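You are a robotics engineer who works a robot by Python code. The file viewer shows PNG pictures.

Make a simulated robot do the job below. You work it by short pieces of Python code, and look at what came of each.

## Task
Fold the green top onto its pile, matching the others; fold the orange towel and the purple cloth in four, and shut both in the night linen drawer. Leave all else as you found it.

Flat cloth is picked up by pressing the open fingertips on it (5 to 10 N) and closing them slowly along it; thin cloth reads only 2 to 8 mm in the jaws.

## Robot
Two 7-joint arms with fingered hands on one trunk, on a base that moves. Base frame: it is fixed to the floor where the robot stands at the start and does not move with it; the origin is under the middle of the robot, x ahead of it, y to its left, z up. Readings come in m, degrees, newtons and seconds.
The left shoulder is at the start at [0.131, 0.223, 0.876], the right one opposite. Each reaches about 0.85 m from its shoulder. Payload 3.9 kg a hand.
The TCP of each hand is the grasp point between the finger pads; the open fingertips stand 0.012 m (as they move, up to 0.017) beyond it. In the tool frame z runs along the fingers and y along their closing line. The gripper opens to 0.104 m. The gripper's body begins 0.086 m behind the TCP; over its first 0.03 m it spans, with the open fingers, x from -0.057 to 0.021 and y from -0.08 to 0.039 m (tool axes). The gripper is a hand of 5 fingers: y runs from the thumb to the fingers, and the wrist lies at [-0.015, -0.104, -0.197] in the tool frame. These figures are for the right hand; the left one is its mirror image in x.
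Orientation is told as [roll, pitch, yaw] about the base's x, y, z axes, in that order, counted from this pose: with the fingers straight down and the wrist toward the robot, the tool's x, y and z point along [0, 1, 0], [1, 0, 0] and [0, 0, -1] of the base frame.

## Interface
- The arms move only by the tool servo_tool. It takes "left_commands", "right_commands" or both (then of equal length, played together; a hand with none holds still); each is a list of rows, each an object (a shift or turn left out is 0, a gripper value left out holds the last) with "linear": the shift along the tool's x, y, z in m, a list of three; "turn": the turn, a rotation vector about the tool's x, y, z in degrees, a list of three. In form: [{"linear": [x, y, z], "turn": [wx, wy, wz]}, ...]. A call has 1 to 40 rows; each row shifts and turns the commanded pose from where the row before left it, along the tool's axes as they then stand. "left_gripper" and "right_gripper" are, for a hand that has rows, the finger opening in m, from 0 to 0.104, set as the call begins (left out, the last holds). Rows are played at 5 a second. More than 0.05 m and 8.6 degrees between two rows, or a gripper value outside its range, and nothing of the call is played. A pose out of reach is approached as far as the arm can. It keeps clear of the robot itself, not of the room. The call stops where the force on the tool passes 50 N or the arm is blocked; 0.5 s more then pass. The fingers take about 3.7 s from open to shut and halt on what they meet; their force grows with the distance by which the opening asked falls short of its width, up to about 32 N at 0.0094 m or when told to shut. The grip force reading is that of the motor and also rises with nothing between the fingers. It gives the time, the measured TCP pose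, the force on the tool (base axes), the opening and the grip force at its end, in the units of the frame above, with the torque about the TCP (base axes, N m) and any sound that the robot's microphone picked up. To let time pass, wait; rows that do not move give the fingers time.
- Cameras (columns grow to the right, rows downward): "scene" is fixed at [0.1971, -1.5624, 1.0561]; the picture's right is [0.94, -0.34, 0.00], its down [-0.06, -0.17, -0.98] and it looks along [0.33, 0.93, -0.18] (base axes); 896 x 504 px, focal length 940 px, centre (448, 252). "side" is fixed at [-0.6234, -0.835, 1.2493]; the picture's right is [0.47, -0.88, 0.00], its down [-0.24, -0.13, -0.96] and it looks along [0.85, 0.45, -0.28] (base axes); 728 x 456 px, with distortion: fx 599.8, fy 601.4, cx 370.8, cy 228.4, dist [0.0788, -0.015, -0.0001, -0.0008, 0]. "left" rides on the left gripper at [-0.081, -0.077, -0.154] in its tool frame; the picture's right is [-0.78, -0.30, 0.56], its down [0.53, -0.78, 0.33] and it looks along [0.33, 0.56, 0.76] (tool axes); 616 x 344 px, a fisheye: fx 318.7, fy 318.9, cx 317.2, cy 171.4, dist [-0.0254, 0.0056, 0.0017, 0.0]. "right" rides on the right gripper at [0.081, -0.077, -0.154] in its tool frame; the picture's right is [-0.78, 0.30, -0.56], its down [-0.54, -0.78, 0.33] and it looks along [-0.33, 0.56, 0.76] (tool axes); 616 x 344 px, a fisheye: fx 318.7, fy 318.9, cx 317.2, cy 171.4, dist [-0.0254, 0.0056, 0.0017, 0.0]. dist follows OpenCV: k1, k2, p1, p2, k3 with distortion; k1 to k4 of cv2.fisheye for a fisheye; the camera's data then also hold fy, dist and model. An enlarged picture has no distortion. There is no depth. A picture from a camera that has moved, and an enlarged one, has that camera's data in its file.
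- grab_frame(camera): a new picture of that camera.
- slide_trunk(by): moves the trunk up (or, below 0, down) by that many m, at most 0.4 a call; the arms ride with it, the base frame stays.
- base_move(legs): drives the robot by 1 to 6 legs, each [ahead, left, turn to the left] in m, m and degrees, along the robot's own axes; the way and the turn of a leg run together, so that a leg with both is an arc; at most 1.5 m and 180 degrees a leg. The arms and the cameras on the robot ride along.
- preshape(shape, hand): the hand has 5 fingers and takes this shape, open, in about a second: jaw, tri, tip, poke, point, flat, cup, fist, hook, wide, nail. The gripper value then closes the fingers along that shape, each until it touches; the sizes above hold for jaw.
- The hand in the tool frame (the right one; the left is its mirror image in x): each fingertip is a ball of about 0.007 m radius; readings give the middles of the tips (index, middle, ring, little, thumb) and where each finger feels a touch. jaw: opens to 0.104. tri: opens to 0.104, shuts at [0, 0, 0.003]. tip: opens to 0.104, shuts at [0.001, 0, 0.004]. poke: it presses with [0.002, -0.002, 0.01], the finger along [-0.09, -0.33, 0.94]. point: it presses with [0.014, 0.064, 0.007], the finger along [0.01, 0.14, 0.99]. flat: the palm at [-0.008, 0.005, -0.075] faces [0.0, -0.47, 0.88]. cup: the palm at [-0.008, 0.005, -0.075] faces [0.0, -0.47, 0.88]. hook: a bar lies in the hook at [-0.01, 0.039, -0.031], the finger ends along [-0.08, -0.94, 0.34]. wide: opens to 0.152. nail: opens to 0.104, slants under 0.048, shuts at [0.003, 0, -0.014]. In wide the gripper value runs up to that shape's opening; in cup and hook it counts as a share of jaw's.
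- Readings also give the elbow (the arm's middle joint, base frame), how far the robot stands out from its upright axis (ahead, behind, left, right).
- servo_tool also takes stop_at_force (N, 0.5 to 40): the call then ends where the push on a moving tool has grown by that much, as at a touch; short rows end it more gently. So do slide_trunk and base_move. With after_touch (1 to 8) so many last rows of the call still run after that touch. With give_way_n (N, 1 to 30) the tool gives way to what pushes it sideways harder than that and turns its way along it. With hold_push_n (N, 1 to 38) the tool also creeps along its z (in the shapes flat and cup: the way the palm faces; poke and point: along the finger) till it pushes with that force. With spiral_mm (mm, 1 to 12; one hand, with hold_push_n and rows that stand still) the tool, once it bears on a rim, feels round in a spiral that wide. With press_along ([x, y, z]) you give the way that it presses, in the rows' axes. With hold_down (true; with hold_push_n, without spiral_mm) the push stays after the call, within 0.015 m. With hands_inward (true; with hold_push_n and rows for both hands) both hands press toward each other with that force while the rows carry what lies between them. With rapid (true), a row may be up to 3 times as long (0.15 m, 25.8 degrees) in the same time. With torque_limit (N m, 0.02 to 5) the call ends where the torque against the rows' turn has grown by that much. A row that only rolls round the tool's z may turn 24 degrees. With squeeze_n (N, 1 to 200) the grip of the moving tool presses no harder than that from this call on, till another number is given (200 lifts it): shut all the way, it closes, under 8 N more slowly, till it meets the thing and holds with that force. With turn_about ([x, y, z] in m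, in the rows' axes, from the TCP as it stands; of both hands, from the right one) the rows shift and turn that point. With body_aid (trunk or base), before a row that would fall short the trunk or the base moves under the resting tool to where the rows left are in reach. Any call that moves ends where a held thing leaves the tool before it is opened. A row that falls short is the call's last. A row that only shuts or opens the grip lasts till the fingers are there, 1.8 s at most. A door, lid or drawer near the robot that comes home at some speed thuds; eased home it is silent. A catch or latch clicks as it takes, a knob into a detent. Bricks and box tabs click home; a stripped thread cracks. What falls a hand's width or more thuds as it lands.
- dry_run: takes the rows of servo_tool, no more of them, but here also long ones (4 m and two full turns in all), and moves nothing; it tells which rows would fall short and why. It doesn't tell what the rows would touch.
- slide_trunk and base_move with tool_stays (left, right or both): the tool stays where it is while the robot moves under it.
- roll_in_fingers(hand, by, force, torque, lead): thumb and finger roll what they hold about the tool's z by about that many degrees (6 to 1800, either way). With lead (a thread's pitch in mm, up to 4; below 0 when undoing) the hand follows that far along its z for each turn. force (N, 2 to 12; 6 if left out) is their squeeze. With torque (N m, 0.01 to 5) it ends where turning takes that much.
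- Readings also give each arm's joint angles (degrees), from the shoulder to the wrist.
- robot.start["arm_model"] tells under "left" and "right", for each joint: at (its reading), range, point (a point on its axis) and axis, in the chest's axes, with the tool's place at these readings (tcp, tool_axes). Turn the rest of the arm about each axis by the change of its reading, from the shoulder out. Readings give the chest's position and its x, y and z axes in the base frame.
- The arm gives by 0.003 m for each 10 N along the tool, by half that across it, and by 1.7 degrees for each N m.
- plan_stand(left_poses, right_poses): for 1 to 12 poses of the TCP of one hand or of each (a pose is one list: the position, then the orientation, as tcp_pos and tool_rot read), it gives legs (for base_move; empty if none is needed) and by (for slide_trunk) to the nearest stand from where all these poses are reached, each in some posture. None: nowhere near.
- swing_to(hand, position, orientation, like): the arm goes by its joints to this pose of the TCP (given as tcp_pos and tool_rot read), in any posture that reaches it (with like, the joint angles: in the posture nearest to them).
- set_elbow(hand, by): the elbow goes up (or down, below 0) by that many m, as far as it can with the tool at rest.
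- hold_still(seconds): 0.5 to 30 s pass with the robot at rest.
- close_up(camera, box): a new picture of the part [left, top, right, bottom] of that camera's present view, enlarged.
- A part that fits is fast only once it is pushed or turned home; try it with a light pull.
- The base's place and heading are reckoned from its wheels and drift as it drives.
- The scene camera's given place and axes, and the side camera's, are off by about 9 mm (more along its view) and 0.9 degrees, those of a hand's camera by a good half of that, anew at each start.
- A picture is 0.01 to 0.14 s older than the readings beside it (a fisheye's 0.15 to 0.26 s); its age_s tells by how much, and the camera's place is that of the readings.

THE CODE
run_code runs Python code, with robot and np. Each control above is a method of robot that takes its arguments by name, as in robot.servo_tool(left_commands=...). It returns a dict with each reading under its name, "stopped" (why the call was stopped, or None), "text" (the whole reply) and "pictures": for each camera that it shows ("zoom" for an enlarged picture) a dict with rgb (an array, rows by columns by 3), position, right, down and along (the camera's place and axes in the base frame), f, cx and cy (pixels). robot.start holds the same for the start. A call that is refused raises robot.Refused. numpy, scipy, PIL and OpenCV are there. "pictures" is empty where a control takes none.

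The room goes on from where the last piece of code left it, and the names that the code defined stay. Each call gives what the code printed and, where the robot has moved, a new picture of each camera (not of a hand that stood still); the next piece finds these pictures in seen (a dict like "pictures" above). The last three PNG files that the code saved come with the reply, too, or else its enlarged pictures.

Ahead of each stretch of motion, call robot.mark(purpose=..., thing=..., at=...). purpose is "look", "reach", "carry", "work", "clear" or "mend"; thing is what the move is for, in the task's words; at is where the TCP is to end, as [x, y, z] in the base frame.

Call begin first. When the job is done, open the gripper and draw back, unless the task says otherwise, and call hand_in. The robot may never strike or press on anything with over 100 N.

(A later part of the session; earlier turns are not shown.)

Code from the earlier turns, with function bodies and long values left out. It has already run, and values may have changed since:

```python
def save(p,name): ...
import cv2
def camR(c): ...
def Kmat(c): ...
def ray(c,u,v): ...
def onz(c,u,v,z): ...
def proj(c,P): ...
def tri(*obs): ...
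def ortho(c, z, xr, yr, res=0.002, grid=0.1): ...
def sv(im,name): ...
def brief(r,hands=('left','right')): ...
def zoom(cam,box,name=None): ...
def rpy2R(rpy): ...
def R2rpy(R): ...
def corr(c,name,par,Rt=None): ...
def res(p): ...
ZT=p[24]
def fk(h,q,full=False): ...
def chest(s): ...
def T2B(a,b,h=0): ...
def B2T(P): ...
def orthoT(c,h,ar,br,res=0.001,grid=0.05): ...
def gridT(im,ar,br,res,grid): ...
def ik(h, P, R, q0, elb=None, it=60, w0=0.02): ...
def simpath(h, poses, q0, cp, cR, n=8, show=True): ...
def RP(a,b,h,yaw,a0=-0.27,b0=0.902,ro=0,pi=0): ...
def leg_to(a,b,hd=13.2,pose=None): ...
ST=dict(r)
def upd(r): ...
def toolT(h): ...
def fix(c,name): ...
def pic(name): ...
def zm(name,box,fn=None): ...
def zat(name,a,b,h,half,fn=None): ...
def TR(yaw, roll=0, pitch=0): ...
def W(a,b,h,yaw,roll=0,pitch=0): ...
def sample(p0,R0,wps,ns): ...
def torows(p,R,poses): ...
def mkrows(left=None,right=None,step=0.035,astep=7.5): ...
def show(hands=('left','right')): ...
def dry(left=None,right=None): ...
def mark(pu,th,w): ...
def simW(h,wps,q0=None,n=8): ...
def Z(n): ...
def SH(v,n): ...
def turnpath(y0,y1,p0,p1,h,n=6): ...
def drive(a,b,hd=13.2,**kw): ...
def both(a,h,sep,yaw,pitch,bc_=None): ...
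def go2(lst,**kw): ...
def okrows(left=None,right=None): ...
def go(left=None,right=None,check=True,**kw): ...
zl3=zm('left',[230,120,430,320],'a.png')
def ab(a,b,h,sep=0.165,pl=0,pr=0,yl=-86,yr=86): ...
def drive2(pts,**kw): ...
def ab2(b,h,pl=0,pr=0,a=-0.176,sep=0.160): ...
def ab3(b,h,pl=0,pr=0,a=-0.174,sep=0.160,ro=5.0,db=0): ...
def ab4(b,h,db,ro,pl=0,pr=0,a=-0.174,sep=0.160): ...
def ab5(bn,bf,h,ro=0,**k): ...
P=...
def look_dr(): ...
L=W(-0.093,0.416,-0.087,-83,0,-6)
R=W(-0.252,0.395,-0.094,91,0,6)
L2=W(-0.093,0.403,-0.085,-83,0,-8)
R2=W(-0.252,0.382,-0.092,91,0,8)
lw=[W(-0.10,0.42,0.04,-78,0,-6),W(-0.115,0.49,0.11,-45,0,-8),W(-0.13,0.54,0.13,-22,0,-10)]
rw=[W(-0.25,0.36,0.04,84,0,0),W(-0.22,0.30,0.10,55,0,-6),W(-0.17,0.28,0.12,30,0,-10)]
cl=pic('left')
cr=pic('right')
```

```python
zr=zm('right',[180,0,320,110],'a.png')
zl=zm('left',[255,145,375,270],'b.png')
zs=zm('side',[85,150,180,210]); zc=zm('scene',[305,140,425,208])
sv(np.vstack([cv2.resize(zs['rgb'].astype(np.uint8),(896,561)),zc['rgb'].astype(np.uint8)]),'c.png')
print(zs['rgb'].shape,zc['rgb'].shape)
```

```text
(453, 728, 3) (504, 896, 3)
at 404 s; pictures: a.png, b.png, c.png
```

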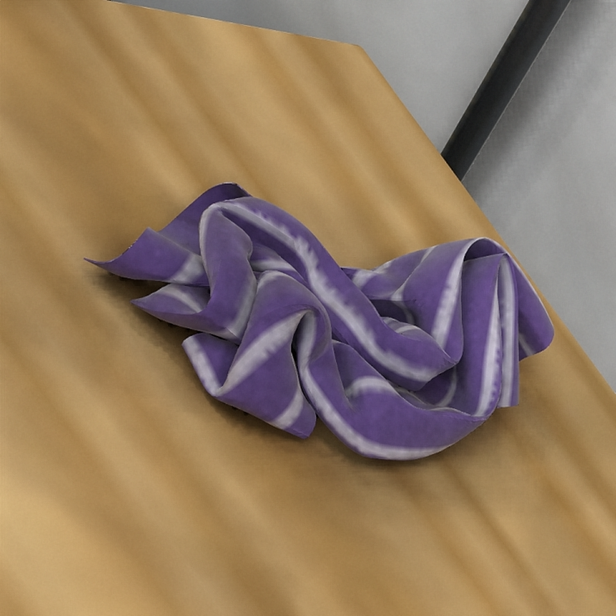

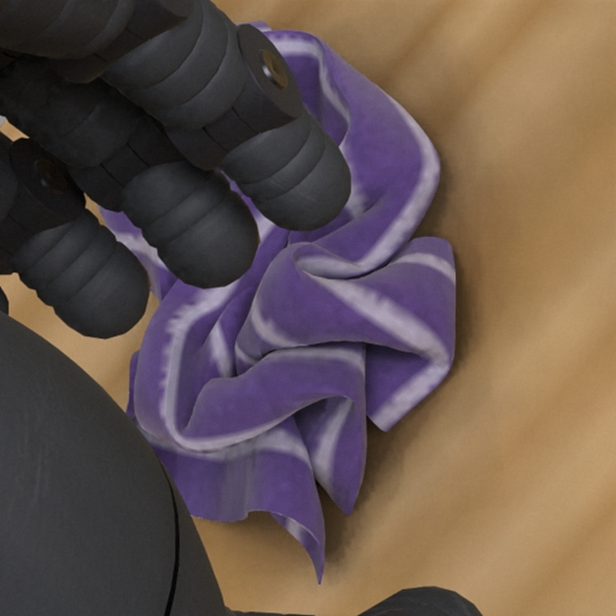

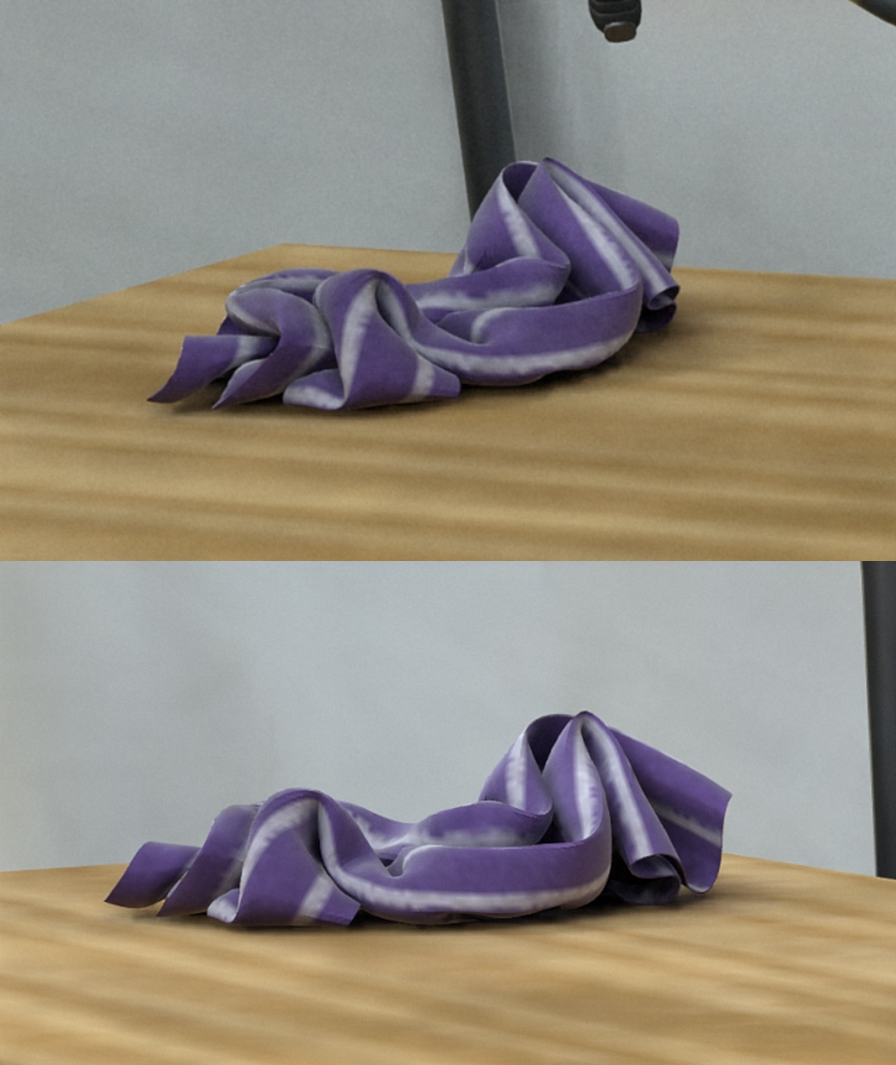

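```python
k=728/896; k2=453/561
def T4(name,r=None,l=None,s=None,c=None):
    ob=[]
    if r: ob.append((zr,*r))
    if l: ob.append((zl,*l))
    if s: ob.append((zs,s[0]*k,s[1]*k2))
    if c: ob.append((zc,*c))
    t=tri(*ob); t2=tri(*ob[:2]); print(name,B2T(t[0]),t[1],'hands',B2T(t2[0]),t2[1])
T4('C1',(85,260),(320,583),(148,401),(105,342))
T4('R1',(148,229),(248,512),(186,337),(145,281))
T4('C2',(132,302),(349,514),(213,407),(157,354))
T4('P3',(182,343),(386,432),(284,400),(208,352))
T4('P4',(310,437),(449,240),(459,388),(352,362))
sv(np.hstack([orthoT(zl,0.01,(0.34,0.66),(1.33,1.65),0.0006),orthoT(zr,0.01,(0.34,0.66),(1.33,1.65),0.0006)]),'a.png')
```

```text
C1 [0.3821 1.5375 0.0021] [0.0073, 0.0089, 0.0067, 0.0083] hands [0.3675 1.535  0.0109] [0.0022, 0.0022]
R1 [0.4014 1.5347 0.0235] [0.0059, 0.0078, 0.0079, 0.0052] hands [0.391  1.5349 0.0278] [0.0022, 0.0022]
C2 [ 0.3944  1.5189 -0.0018] [0.007, 0.009, 0.0067, 0.0081] hands [0.3799 1.5172 0.0062] [0.0024, 0.0024]
P3 [0.4027 1.4937 0.0005] [0.0073, 0.0089, 0.0067, 0.008] hands [0.3868 1.4919 0.0098] [0.0023, 0.0023]
P4 [0.4344 1.4386 0.0006] [0.0064, 0.0082, 0.0062, 0.0065] hands [0.4181 1.4377 0.0099] [0.0025, 0.0025]
at 404 s; pictures: a.png
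```

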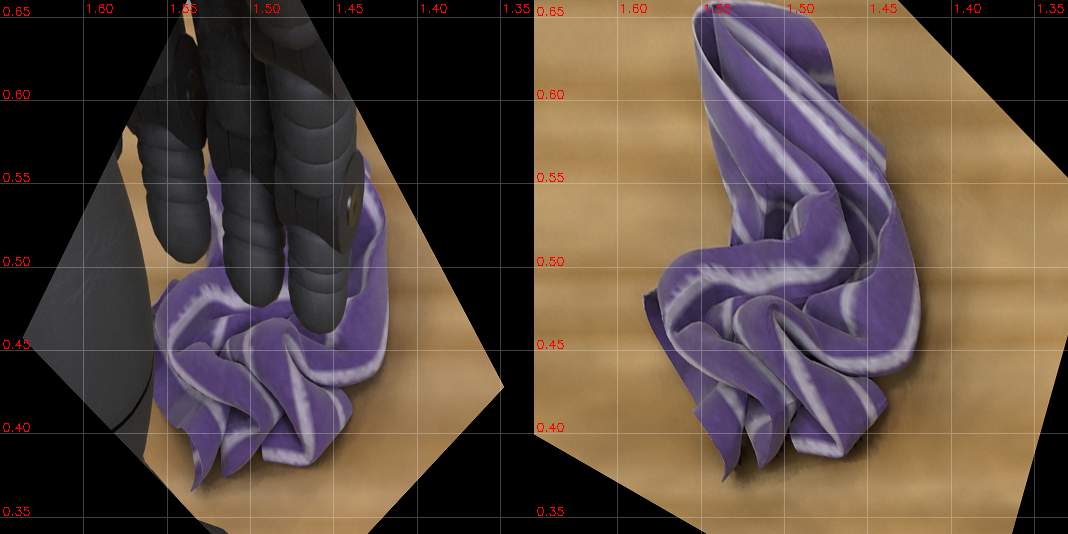

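```python
lw=[W(0.30,1.50,0.16,-50,0,-8),W(0.355,1.535,0.085,-75,0,-3)]
mark('reach','purple cloth',W(0.38,1.536,0.015,0))
go(left=lw,lg=0.03)
zl2=zat('left',0.40,1.53,0.015,0.07,'a.png')
zl3=zat('left',0.45,1.50,0.015,0.16,'b.png')
sv(orthoT(zl3,0.01,(0.32,0.56),(1.39,1.63),0.0004),'c.png')
```

```text
DRY: left hand would fall short: row 4 (row 4: the arm is stretched; short by 0.007 m and 2.0 degrees; the last pose is in reach with the trunk moved by -0.15 m; with body_aid the robot looks for a place from which the rows are in reach)
left fingertips at the last pose, as now bent (base frame): [[0.746, 0.926, 0.86], [0.761, 0.934, 0.86], [0.776, 0.942, 0.864], [0.789, 0.947, 0.876], [0.721, 0.986, 0.857]]
Traceback (most recent call last):
  File "code114", line 3, in <module>
    go(left=lw,lg=0.03)
    ~~^^^^^^^^^^^^^^^^^
  File "code62", line 11, in go
    if check and not okrows(left,right): raise RuntimeError('out of reach')
                                         ^^^^^^^^^^^^^^^^^^^^^^^^^^^^^^^^^^
RuntimeError: out of reach
at 404 s; pictures: scene, side
```

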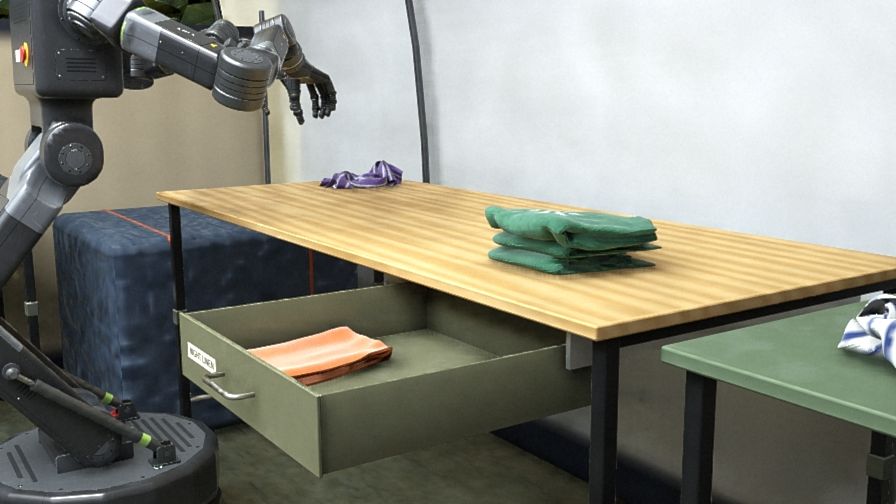

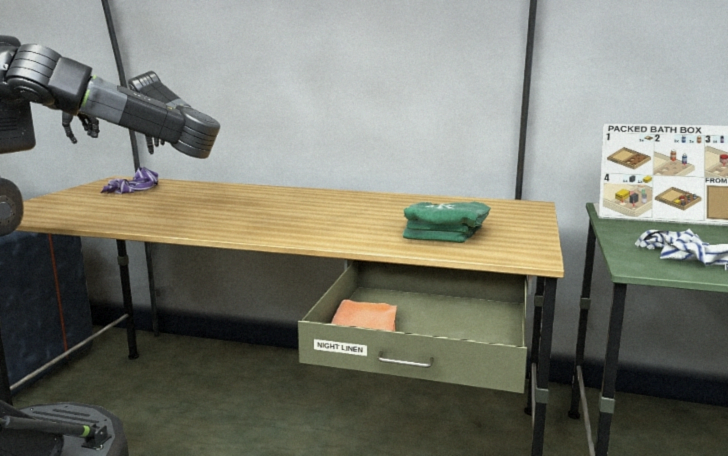

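```python
lw=[W(0.29,1.50,0.16,-48,10,-8),W(0.345,1.535,0.08,-72,24,-3)]
ok=okrows(left=lw+[W(0.385,1.536,0.012,-75,24,0)]); print(ok)
if ok:
    mark('reach','purple cloth',W(0.38,1.536,0.015,0))
    go(left=lw,lg=0.03)
    zl2=zat('left',0.40,1.53,0.015,0.07,'a.png')
    zl3=zat('left',0.45,1.50,0.015,0.16,'b.png')
    sv(orthoT(zl3,0.01,(0.32,0.56),(1.39,1.63),0.0004),'c.png')
```

```text
True
t=405.7 stop=None
  left T [0.3444 1.5346 0.0802] rpy [ 24.   -3.  -72.1] F [-0.5, -0.7, 0.5] w 0.0286 ff 0.1 elb [-0.03  1.73  0.3 ] q [ 62  37 -67  66  88 -42 -64]
at 406 s; pictures: scene, left, side, a.png, b.png, c.png
```

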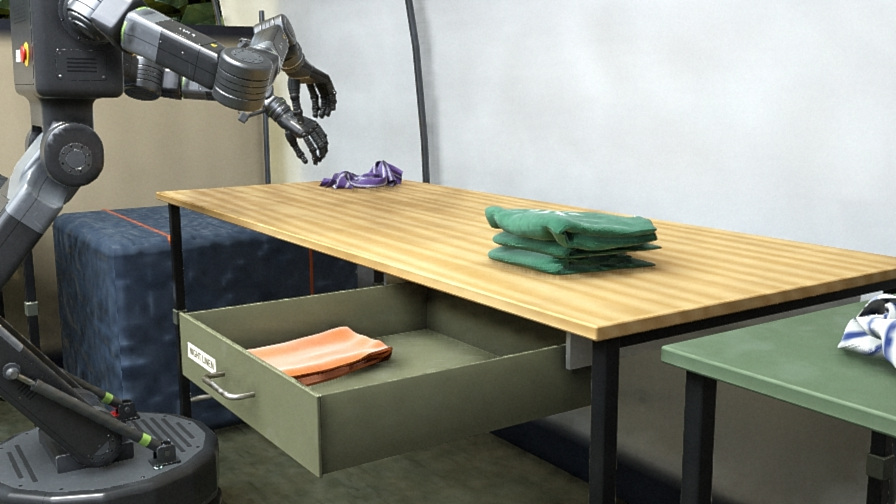

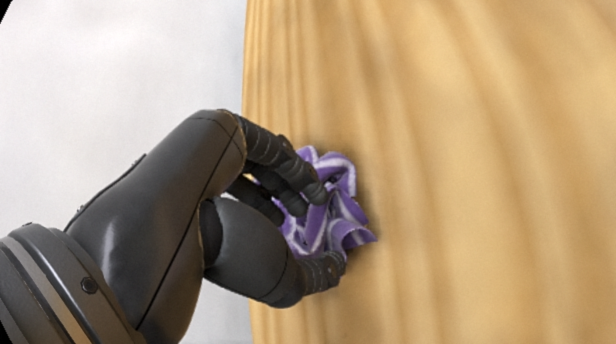

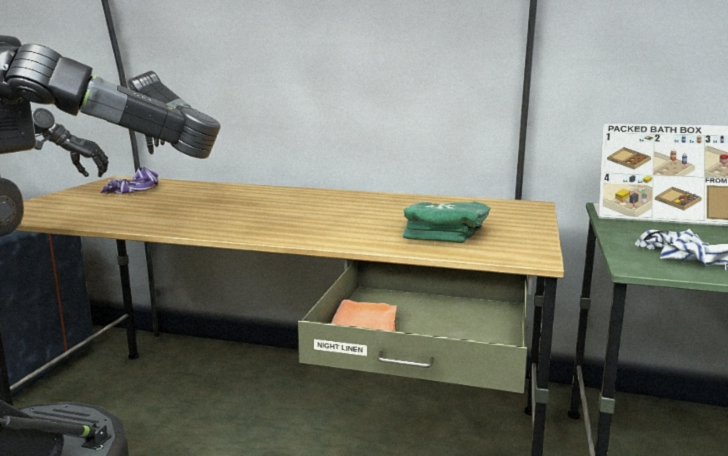

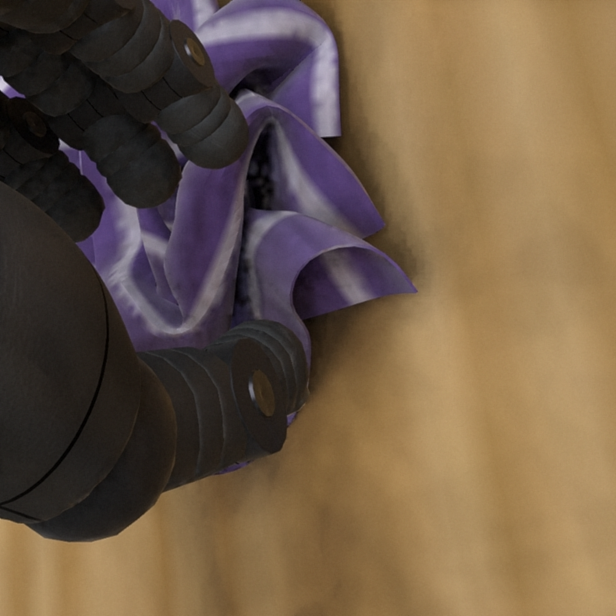

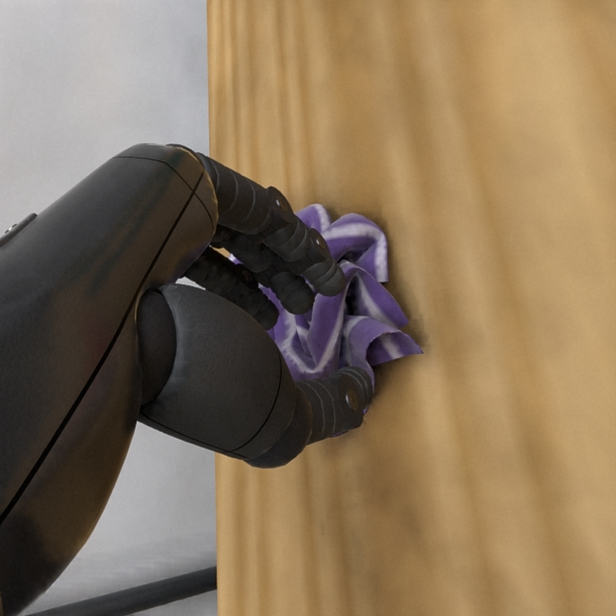

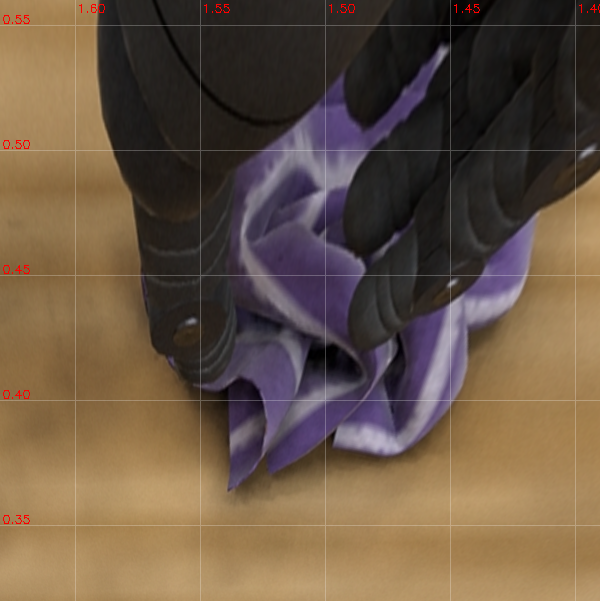

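```python
for nm,ob in dict(C1=[(zl2,417,291),(zl,320,583),(zr,85,260)],C1b=[(zl2,417,291),(zl,320,583)],C2=[(zl2,385,226),(zl,349,514),(zr,132,302)],P3=[(zl2,340,136),(zl,386,432),(zr,182,343)],R1=[(zl2,297,275),(zl,248,512),(zr,148,229)]).items():
    t=tri(*ob); print(nm,B2T(t[0]),t[1])
```

```text
C1 [0.3703 1.5378 0.006 ] [0.002, 0.0016, 0.0034]
C1b [0.3706 1.5379 0.0031] [0.0001, 0.0001]
C2 [0.3828 1.5197 0.0012] [0.0022, 0.0016, 0.0037]
P3 [0.3902 1.4943 0.0047] [0.0018, 0.0018, 0.0035]
R1 [0.3876 1.5327 0.0288] [0.0037, 0.0017, 0.0038]
at 406 s; pictures: none, as the robot has not moved
```

```python
lw=[W(0.352,1.538,0.035,-82,24,0),W(0.366,1.538,0.02,-85,24,0),W(0.388,1.536,0.0165,-85,24,0)]
mark('reach','purple cloth',lw[-1])
go(left=lw,lg=0.017,step=0.012,stop_at_force=6)
z1=zm('left',[270,170,390,290],'a.png')
```

```text
t=410.0 stop=None
  left T [0.3876 1.5353 0.0182] rpy [ 24.3   0.  -84.7] F [0.2, -0.1, 3.2] w 0.0181 ff 0.1 elb [0.03 1.59 0.31] q [  69   10  -62    5  110  -56 -120]
at 410 s; pictures: scene, left, side, a.png
```

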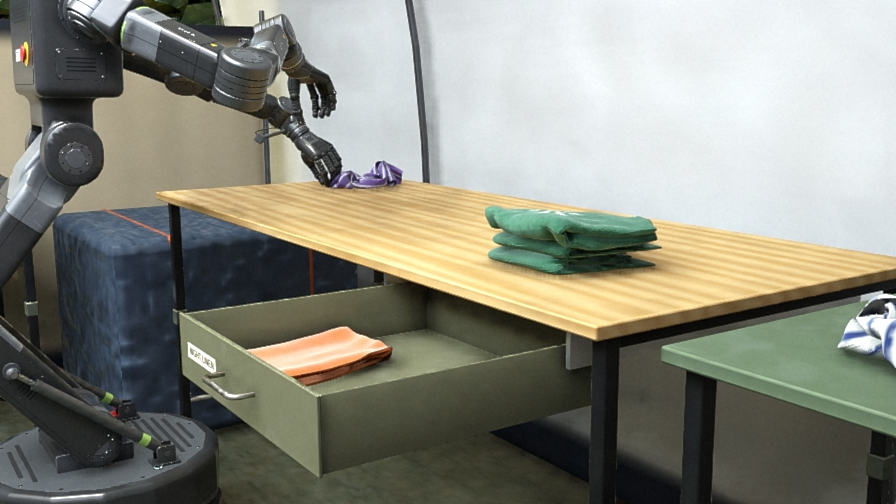

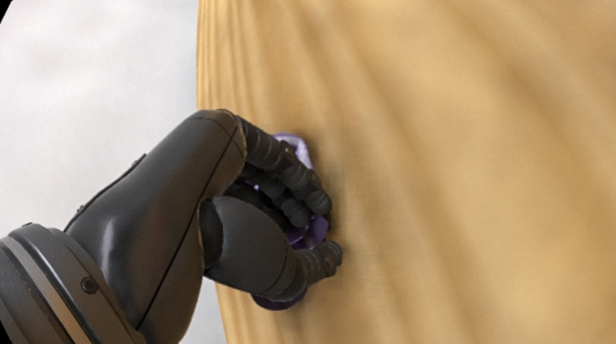

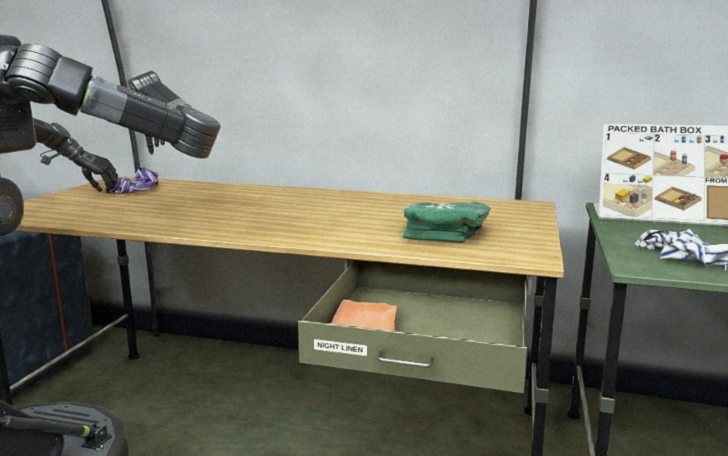

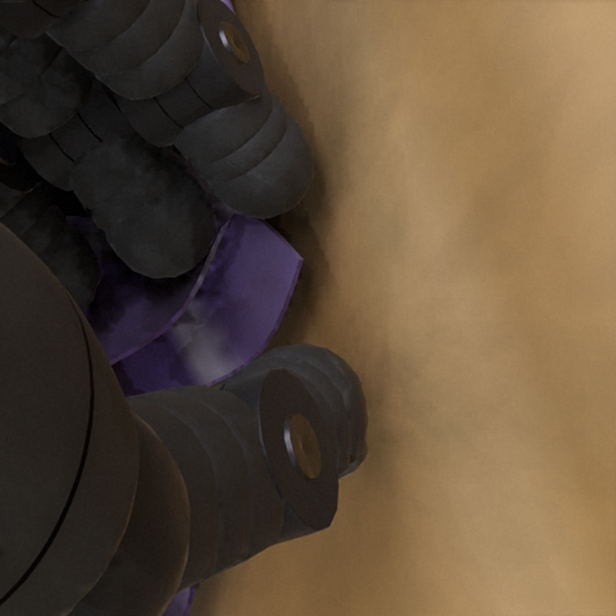

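```python
for h in(0.002,0.008):
    for nm,uv in dict(tip=(303,258),e1=(265,222),e2=(240,365),e3=(228,225),e4=(180,320)).items(): print(h,nm,B2T(onz(z1,*uv,ZT+h)))
p,R=toolT('left')
for t in ST['left_fingertips']: print(B2T(p+R@np.array(t)))
print(ST['left_touch'])
zs=zm('side',[85,150,180,210]); zc=zm('scene',[305,140,425,208])
sv(np.vstack([cv2.resize(zs['rgb'].astype(np.uint8),(896,561)),zc['rgb'].astype(np.uint8)]),'c.png')
zr=zm('right',[165,0,305,110],'a.png')
print({k:v for k,v in ST.items() if 'chest' in k or 'stand' in k})
```

```text
0.002 tip [0.3909 1.5302 0.002 ]
0.002 e1 [0.3965 1.5223 0.002 ]
0.002 e2 [0.4105 1.537  0.002 ]
0.002 e3 [0.4047 1.5187 0.002 ]
0.002 e4 [0.422  1.5254 0.002 ]
0.008 tip [0.3836 1.5336 0.008 ]
0.008 e1 [0.3889 1.526  0.008 ]
0.008 e2 [0.4022 1.54   0.008 ]
0.008 e3 [0.3967 1.5226 0.008 ]
0.008 e4 [0.4132 1.529  0.008 ]
[0.3853 1.5198 0.0122]
[0.4009 1.5213 0.0185]
[0.4134 1.5213 0.0299]
[0.4236 1.5203 0.046 ]
[0.3876 1.5517 0.0158]
[[-0.0098, 0.0163, 0.0122], None, None, None, None]
{'stands out': [0.72, 0.36, 0.37, 0.54], 'chest position': [0.131, 0.6046, 1.2031], 'chest axes': [[0.9737, 0.2267, -0.023], [-0.2268, 0.9739, 0.0005], [0.0225, 0.0048, 0.9997]]}
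at 410 s; pictures: c.png, a.png
```

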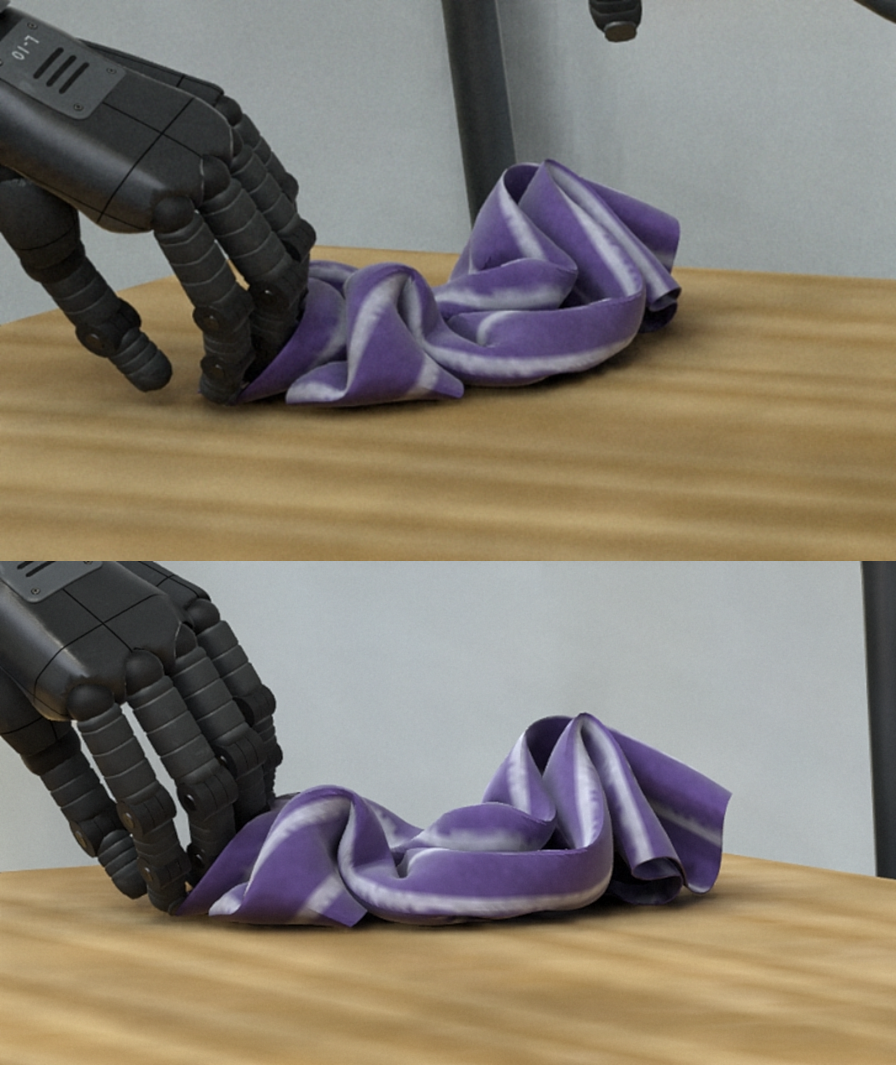

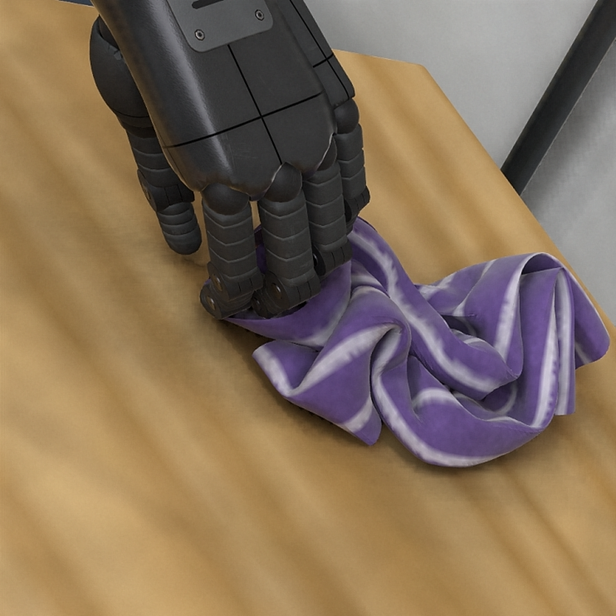

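```python
lw=[W(0.380,1.536,0.04,-78,23,0),W(0.378,1.536,0.062,-70,20,0)]
mark('mend','purple cloth',lw[-1])
go(left=lw,lg=0.024,step=0.02)
z1=zat('left',0.40,1.53,0.015,0.07,'a.png')
zr=zm('right',[165,0,305,110],'b.png')
sv(orthoT(z1,0.008,(0.34,0.46),(1.47,1.59),0.0002,0.01),'c.png')
```

```text
t=411.1 stop=None
  left T [0.3789 1.5361 0.0604] rpy [ 19.8  -0.1 -70.3] F [-0.2, -0.5, 0.2] w 0.0243 ff 0.1 elb [0.   1.68 0.31] q [ 67  26 -69  45  95 -47 -73]
at 411 s; pictures: scene, left, side, a.png, b.png, c.png
```

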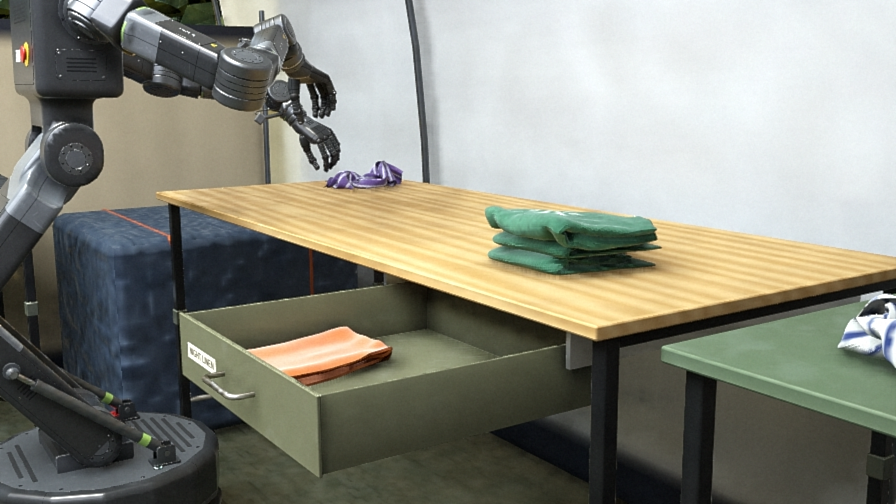

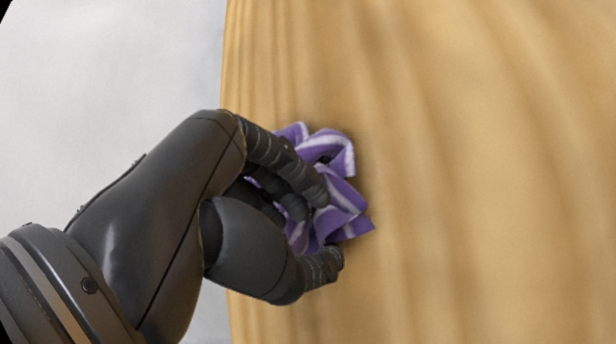

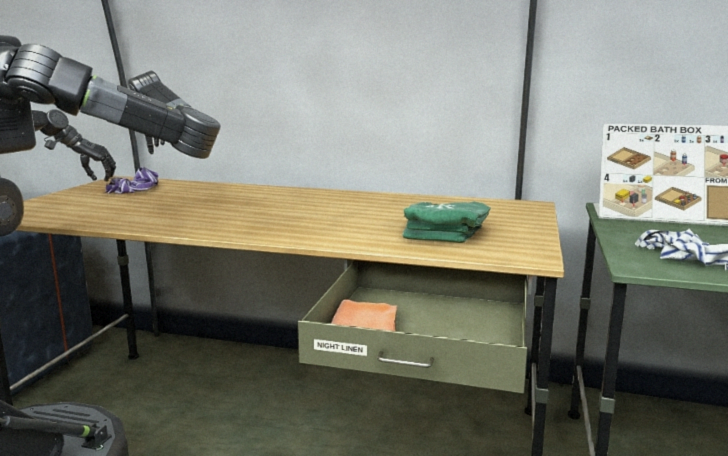

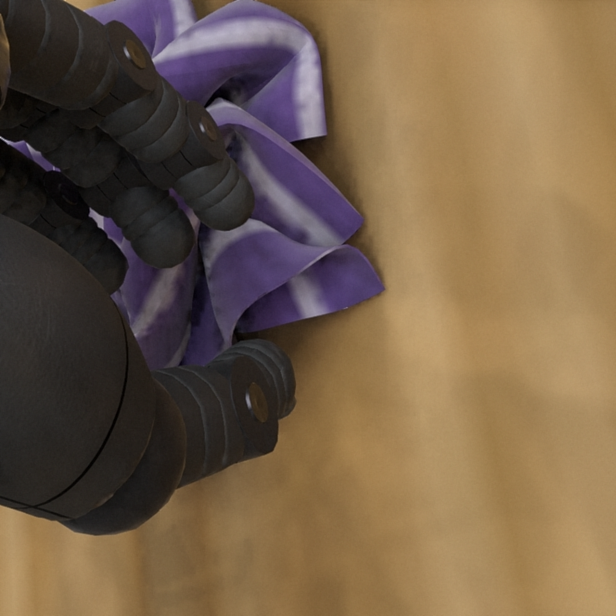

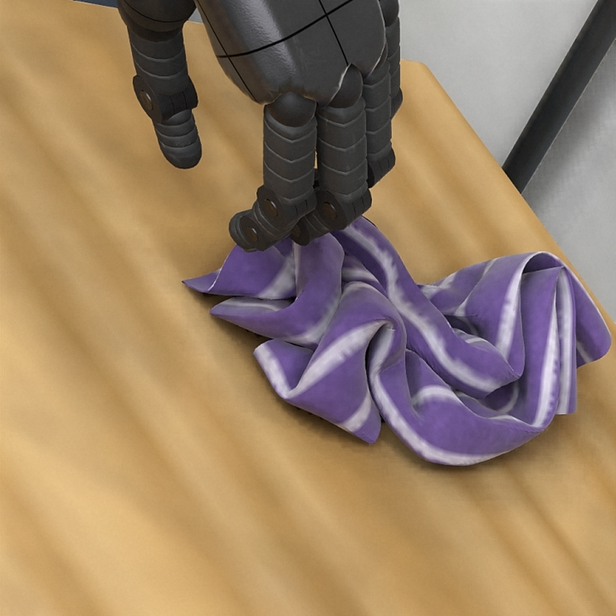

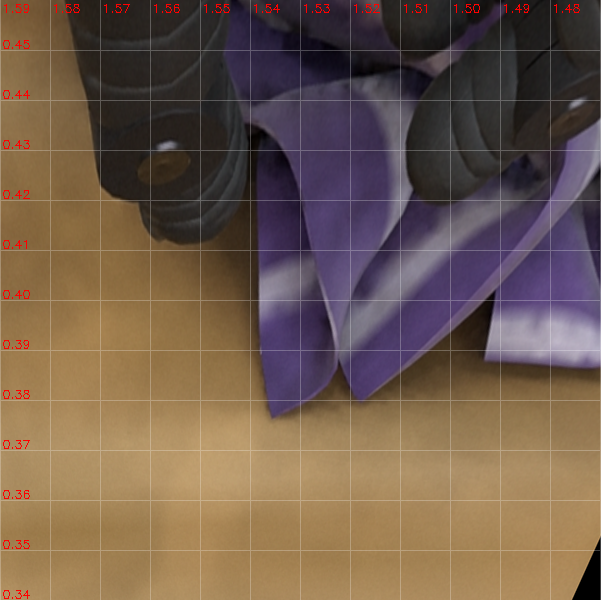

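```python
lw=[W(0.396,1.535,0.048,-70,22,0),W(0.397,1.535,0.022,-70,22,0)]
mark('reach','purple cloth',lw[-1])
go(left=lw,step=0.015)
z0=zm('left',[270,170,390,290])
upd(robot.servo_tool(left_commands=Z(6),left_gripper=0)); show(['left'])
z1=zm('left',[270,170,390,290])
sv(np.hstack([z0['rgb'],z1['rgb']]).astype(np.uint8),'a.png')
zr=zm('right',[165,0,305,110],'b.png')
```

```text
t=412.7 stop=None
  left T [0.3973 1.5361 0.022 ] rpy [ 21.8   0.  -69.9] F [-0.3, -0.5, 0.6] w 0.0243 ff 0.1 elb [0.01 1.64 0.3 ] q [ 66  18 -65  28  98 -45 -88]
t=415.6 stop=None
  left T [0.3973 1.5353 0.0218] rpy [ 21.8   0.  -69.9] F [-0.3, -0.5, 0.6] w 0.0 ff 32.0 elb [0.01 1.64 0.29] q [ 65  18 -65  28  98 -45 -87]
at 416 s; pictures: scene, left, side, a.png, b.png
```

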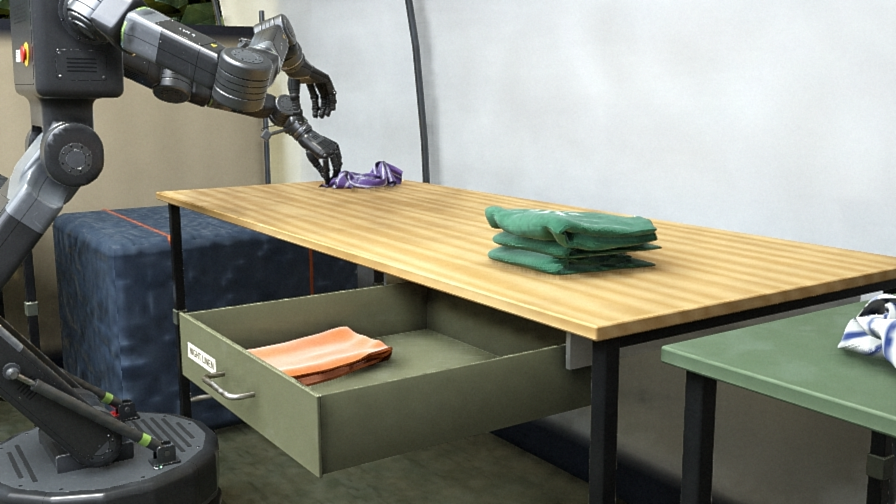

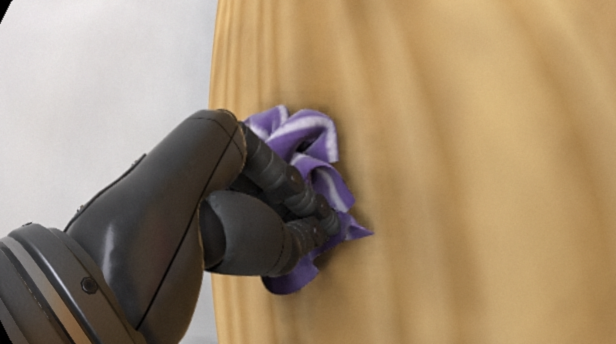

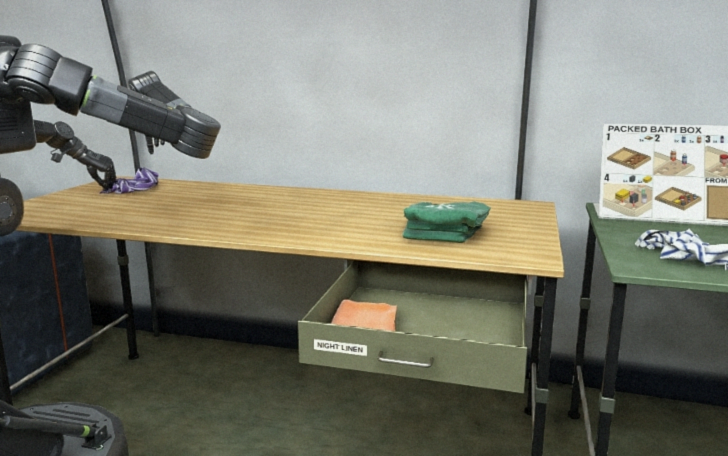

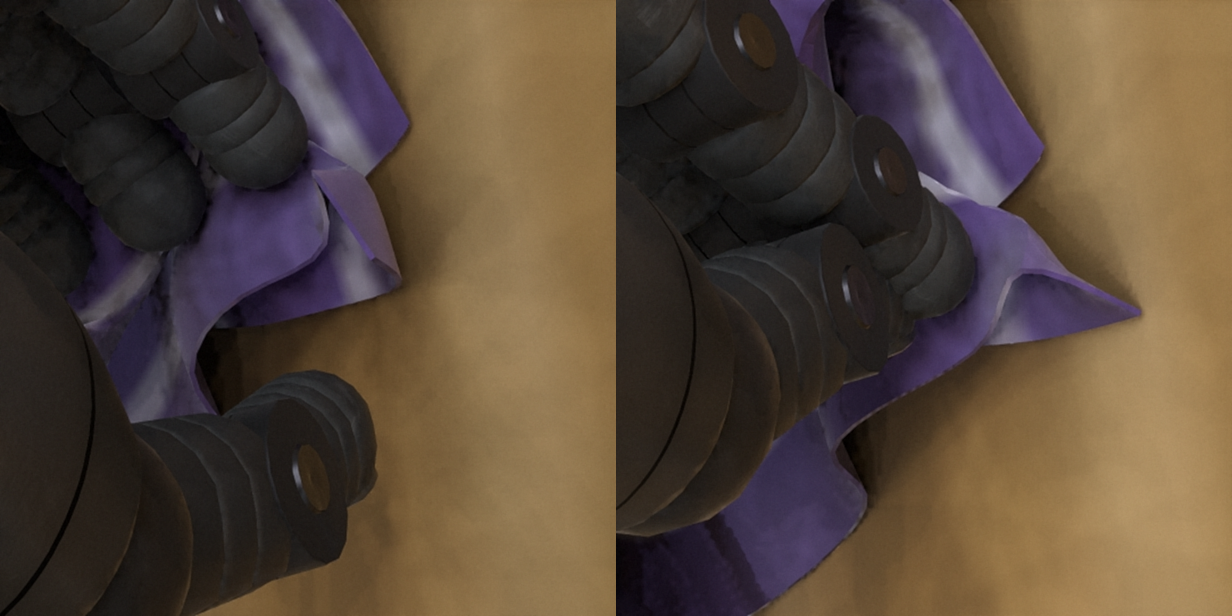

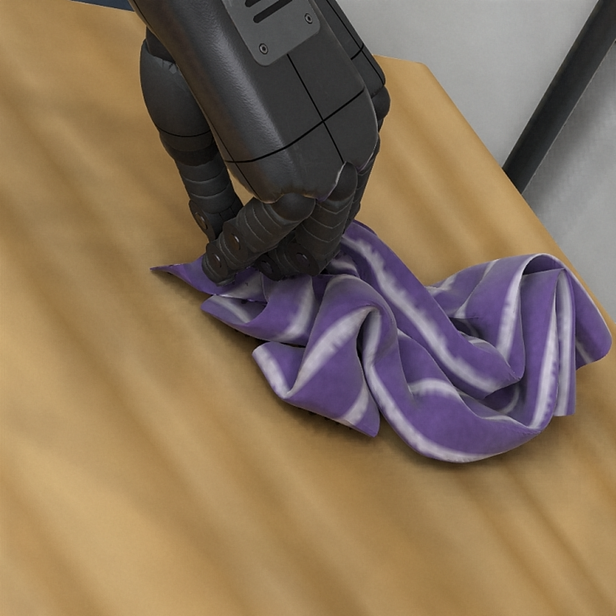

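```python
mark('mend','purple cloth',W(0.39,1.54,0.05,0))
go(left=[W(0.388,1.538,0.052,-68,20,0)],step=0.012)
z1=zat('left',0.40,1.535,0.015,0.07,'a.png')
zr=zm('right',[165,0,305,110],'b.png')
sv(orthoT(z1,0.008,(0.34,0.46),(1.47,1.59),0.0002,0.01),'c.png')
```

```text
t=417.7 stop=None
  left T [0.3876 1.539  0.0521] rpy [ 20.3   0.  -67.9] F [-0.2, -0.5, 0.3] w 0.0 ff 17.5 elb [0.01 1.67 0.31] q [ 67  25 -71  41  96 -44 -74]
at 418 s; pictures: scene, left, side, a.png, b.png, c.png
```

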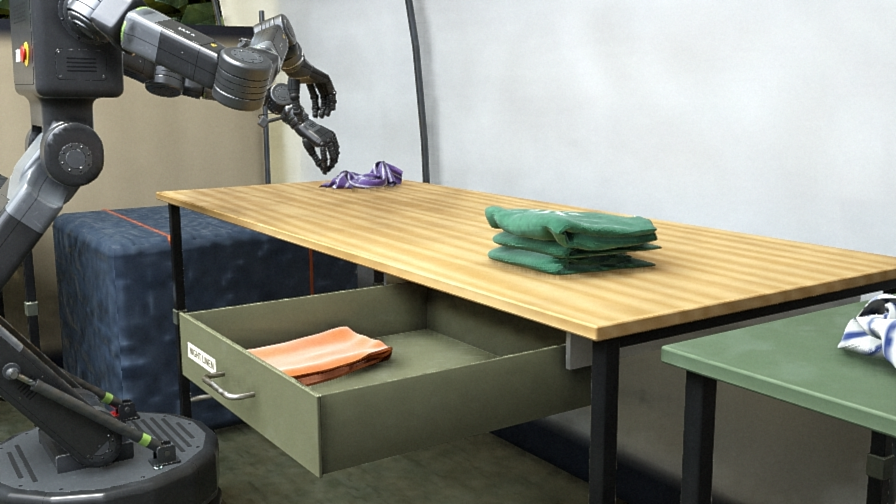

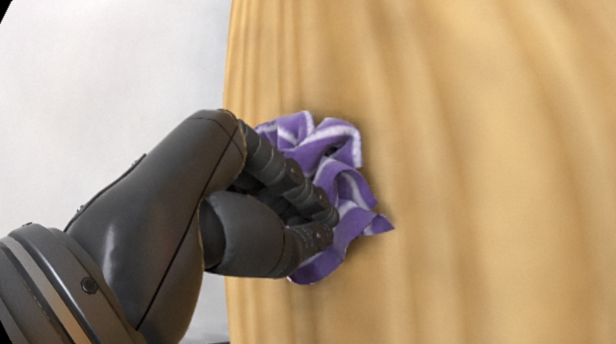

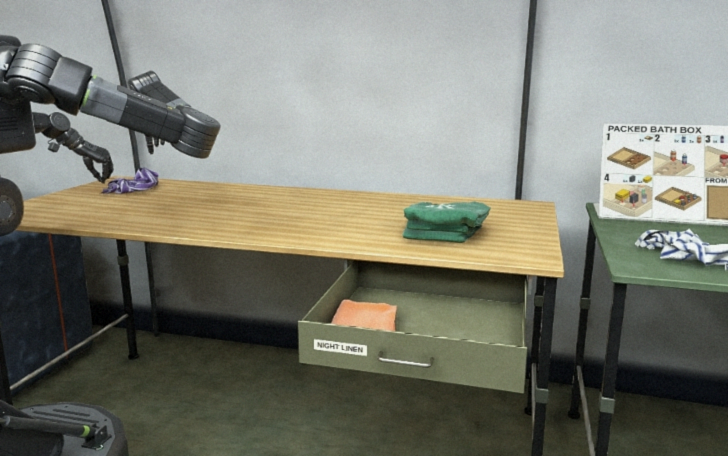

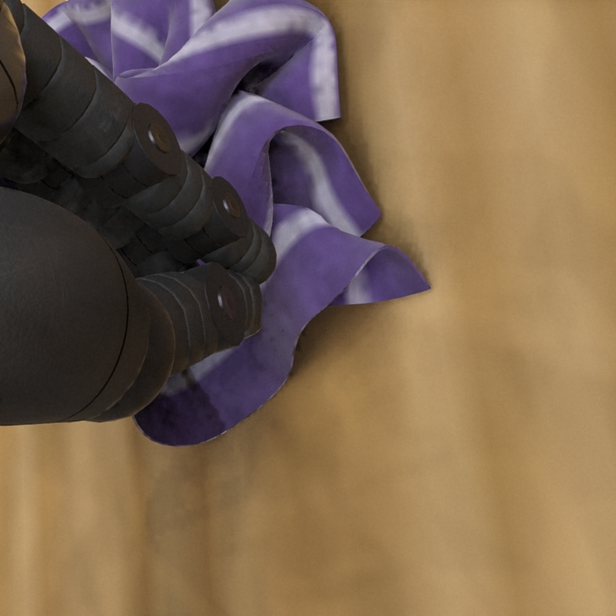

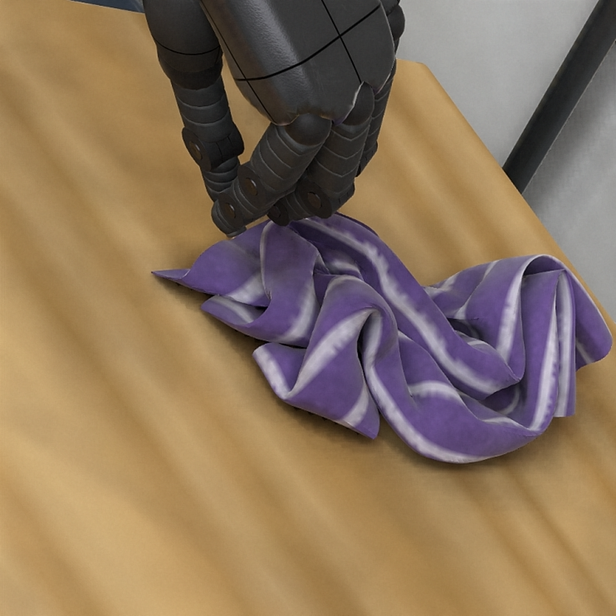

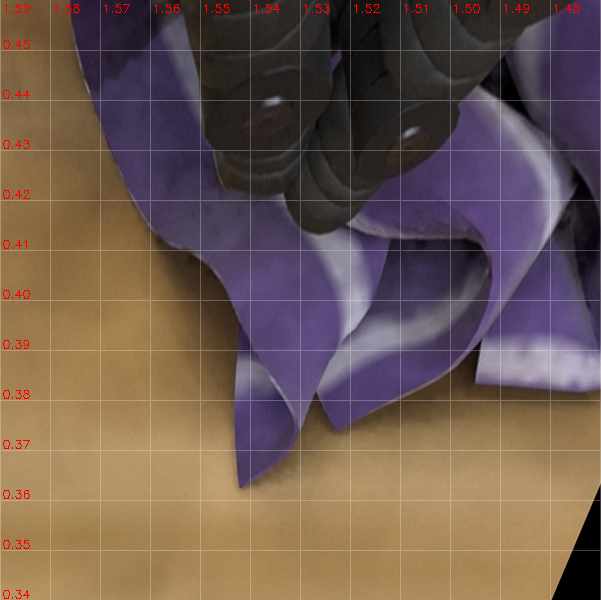

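```python
lw=[W(0.385,1.541,0.062,-35,10,-3),W(0.390,1.541,0.055,7,0,-3)]
mark('reach','purple cloth',W(0.392,1.541,0.02,0))
go(left=lw,lg=0.027,step=0.02)
z1=zat('left',0.40,1.535,0.015,0.07,'a.png')
o=orthoT(z1,0.008,(0.34,0.46),(1.47,1.59),0.0002,0.01)
sv(o,'c.png')
```

```text
t=421.1 stop=None
  left T [0.3902 1.5402 0.0553] rpy [ 0.1 -2.8  7. ] F [-0.4, -0.4, 0.0] w 0.0274 ff 0.1 elb [0.01 1.67 0.31] q [ 69  25 -80  55  43 -49  51]
at 421 s; pictures: scene, left, side, a.png, c.png
```

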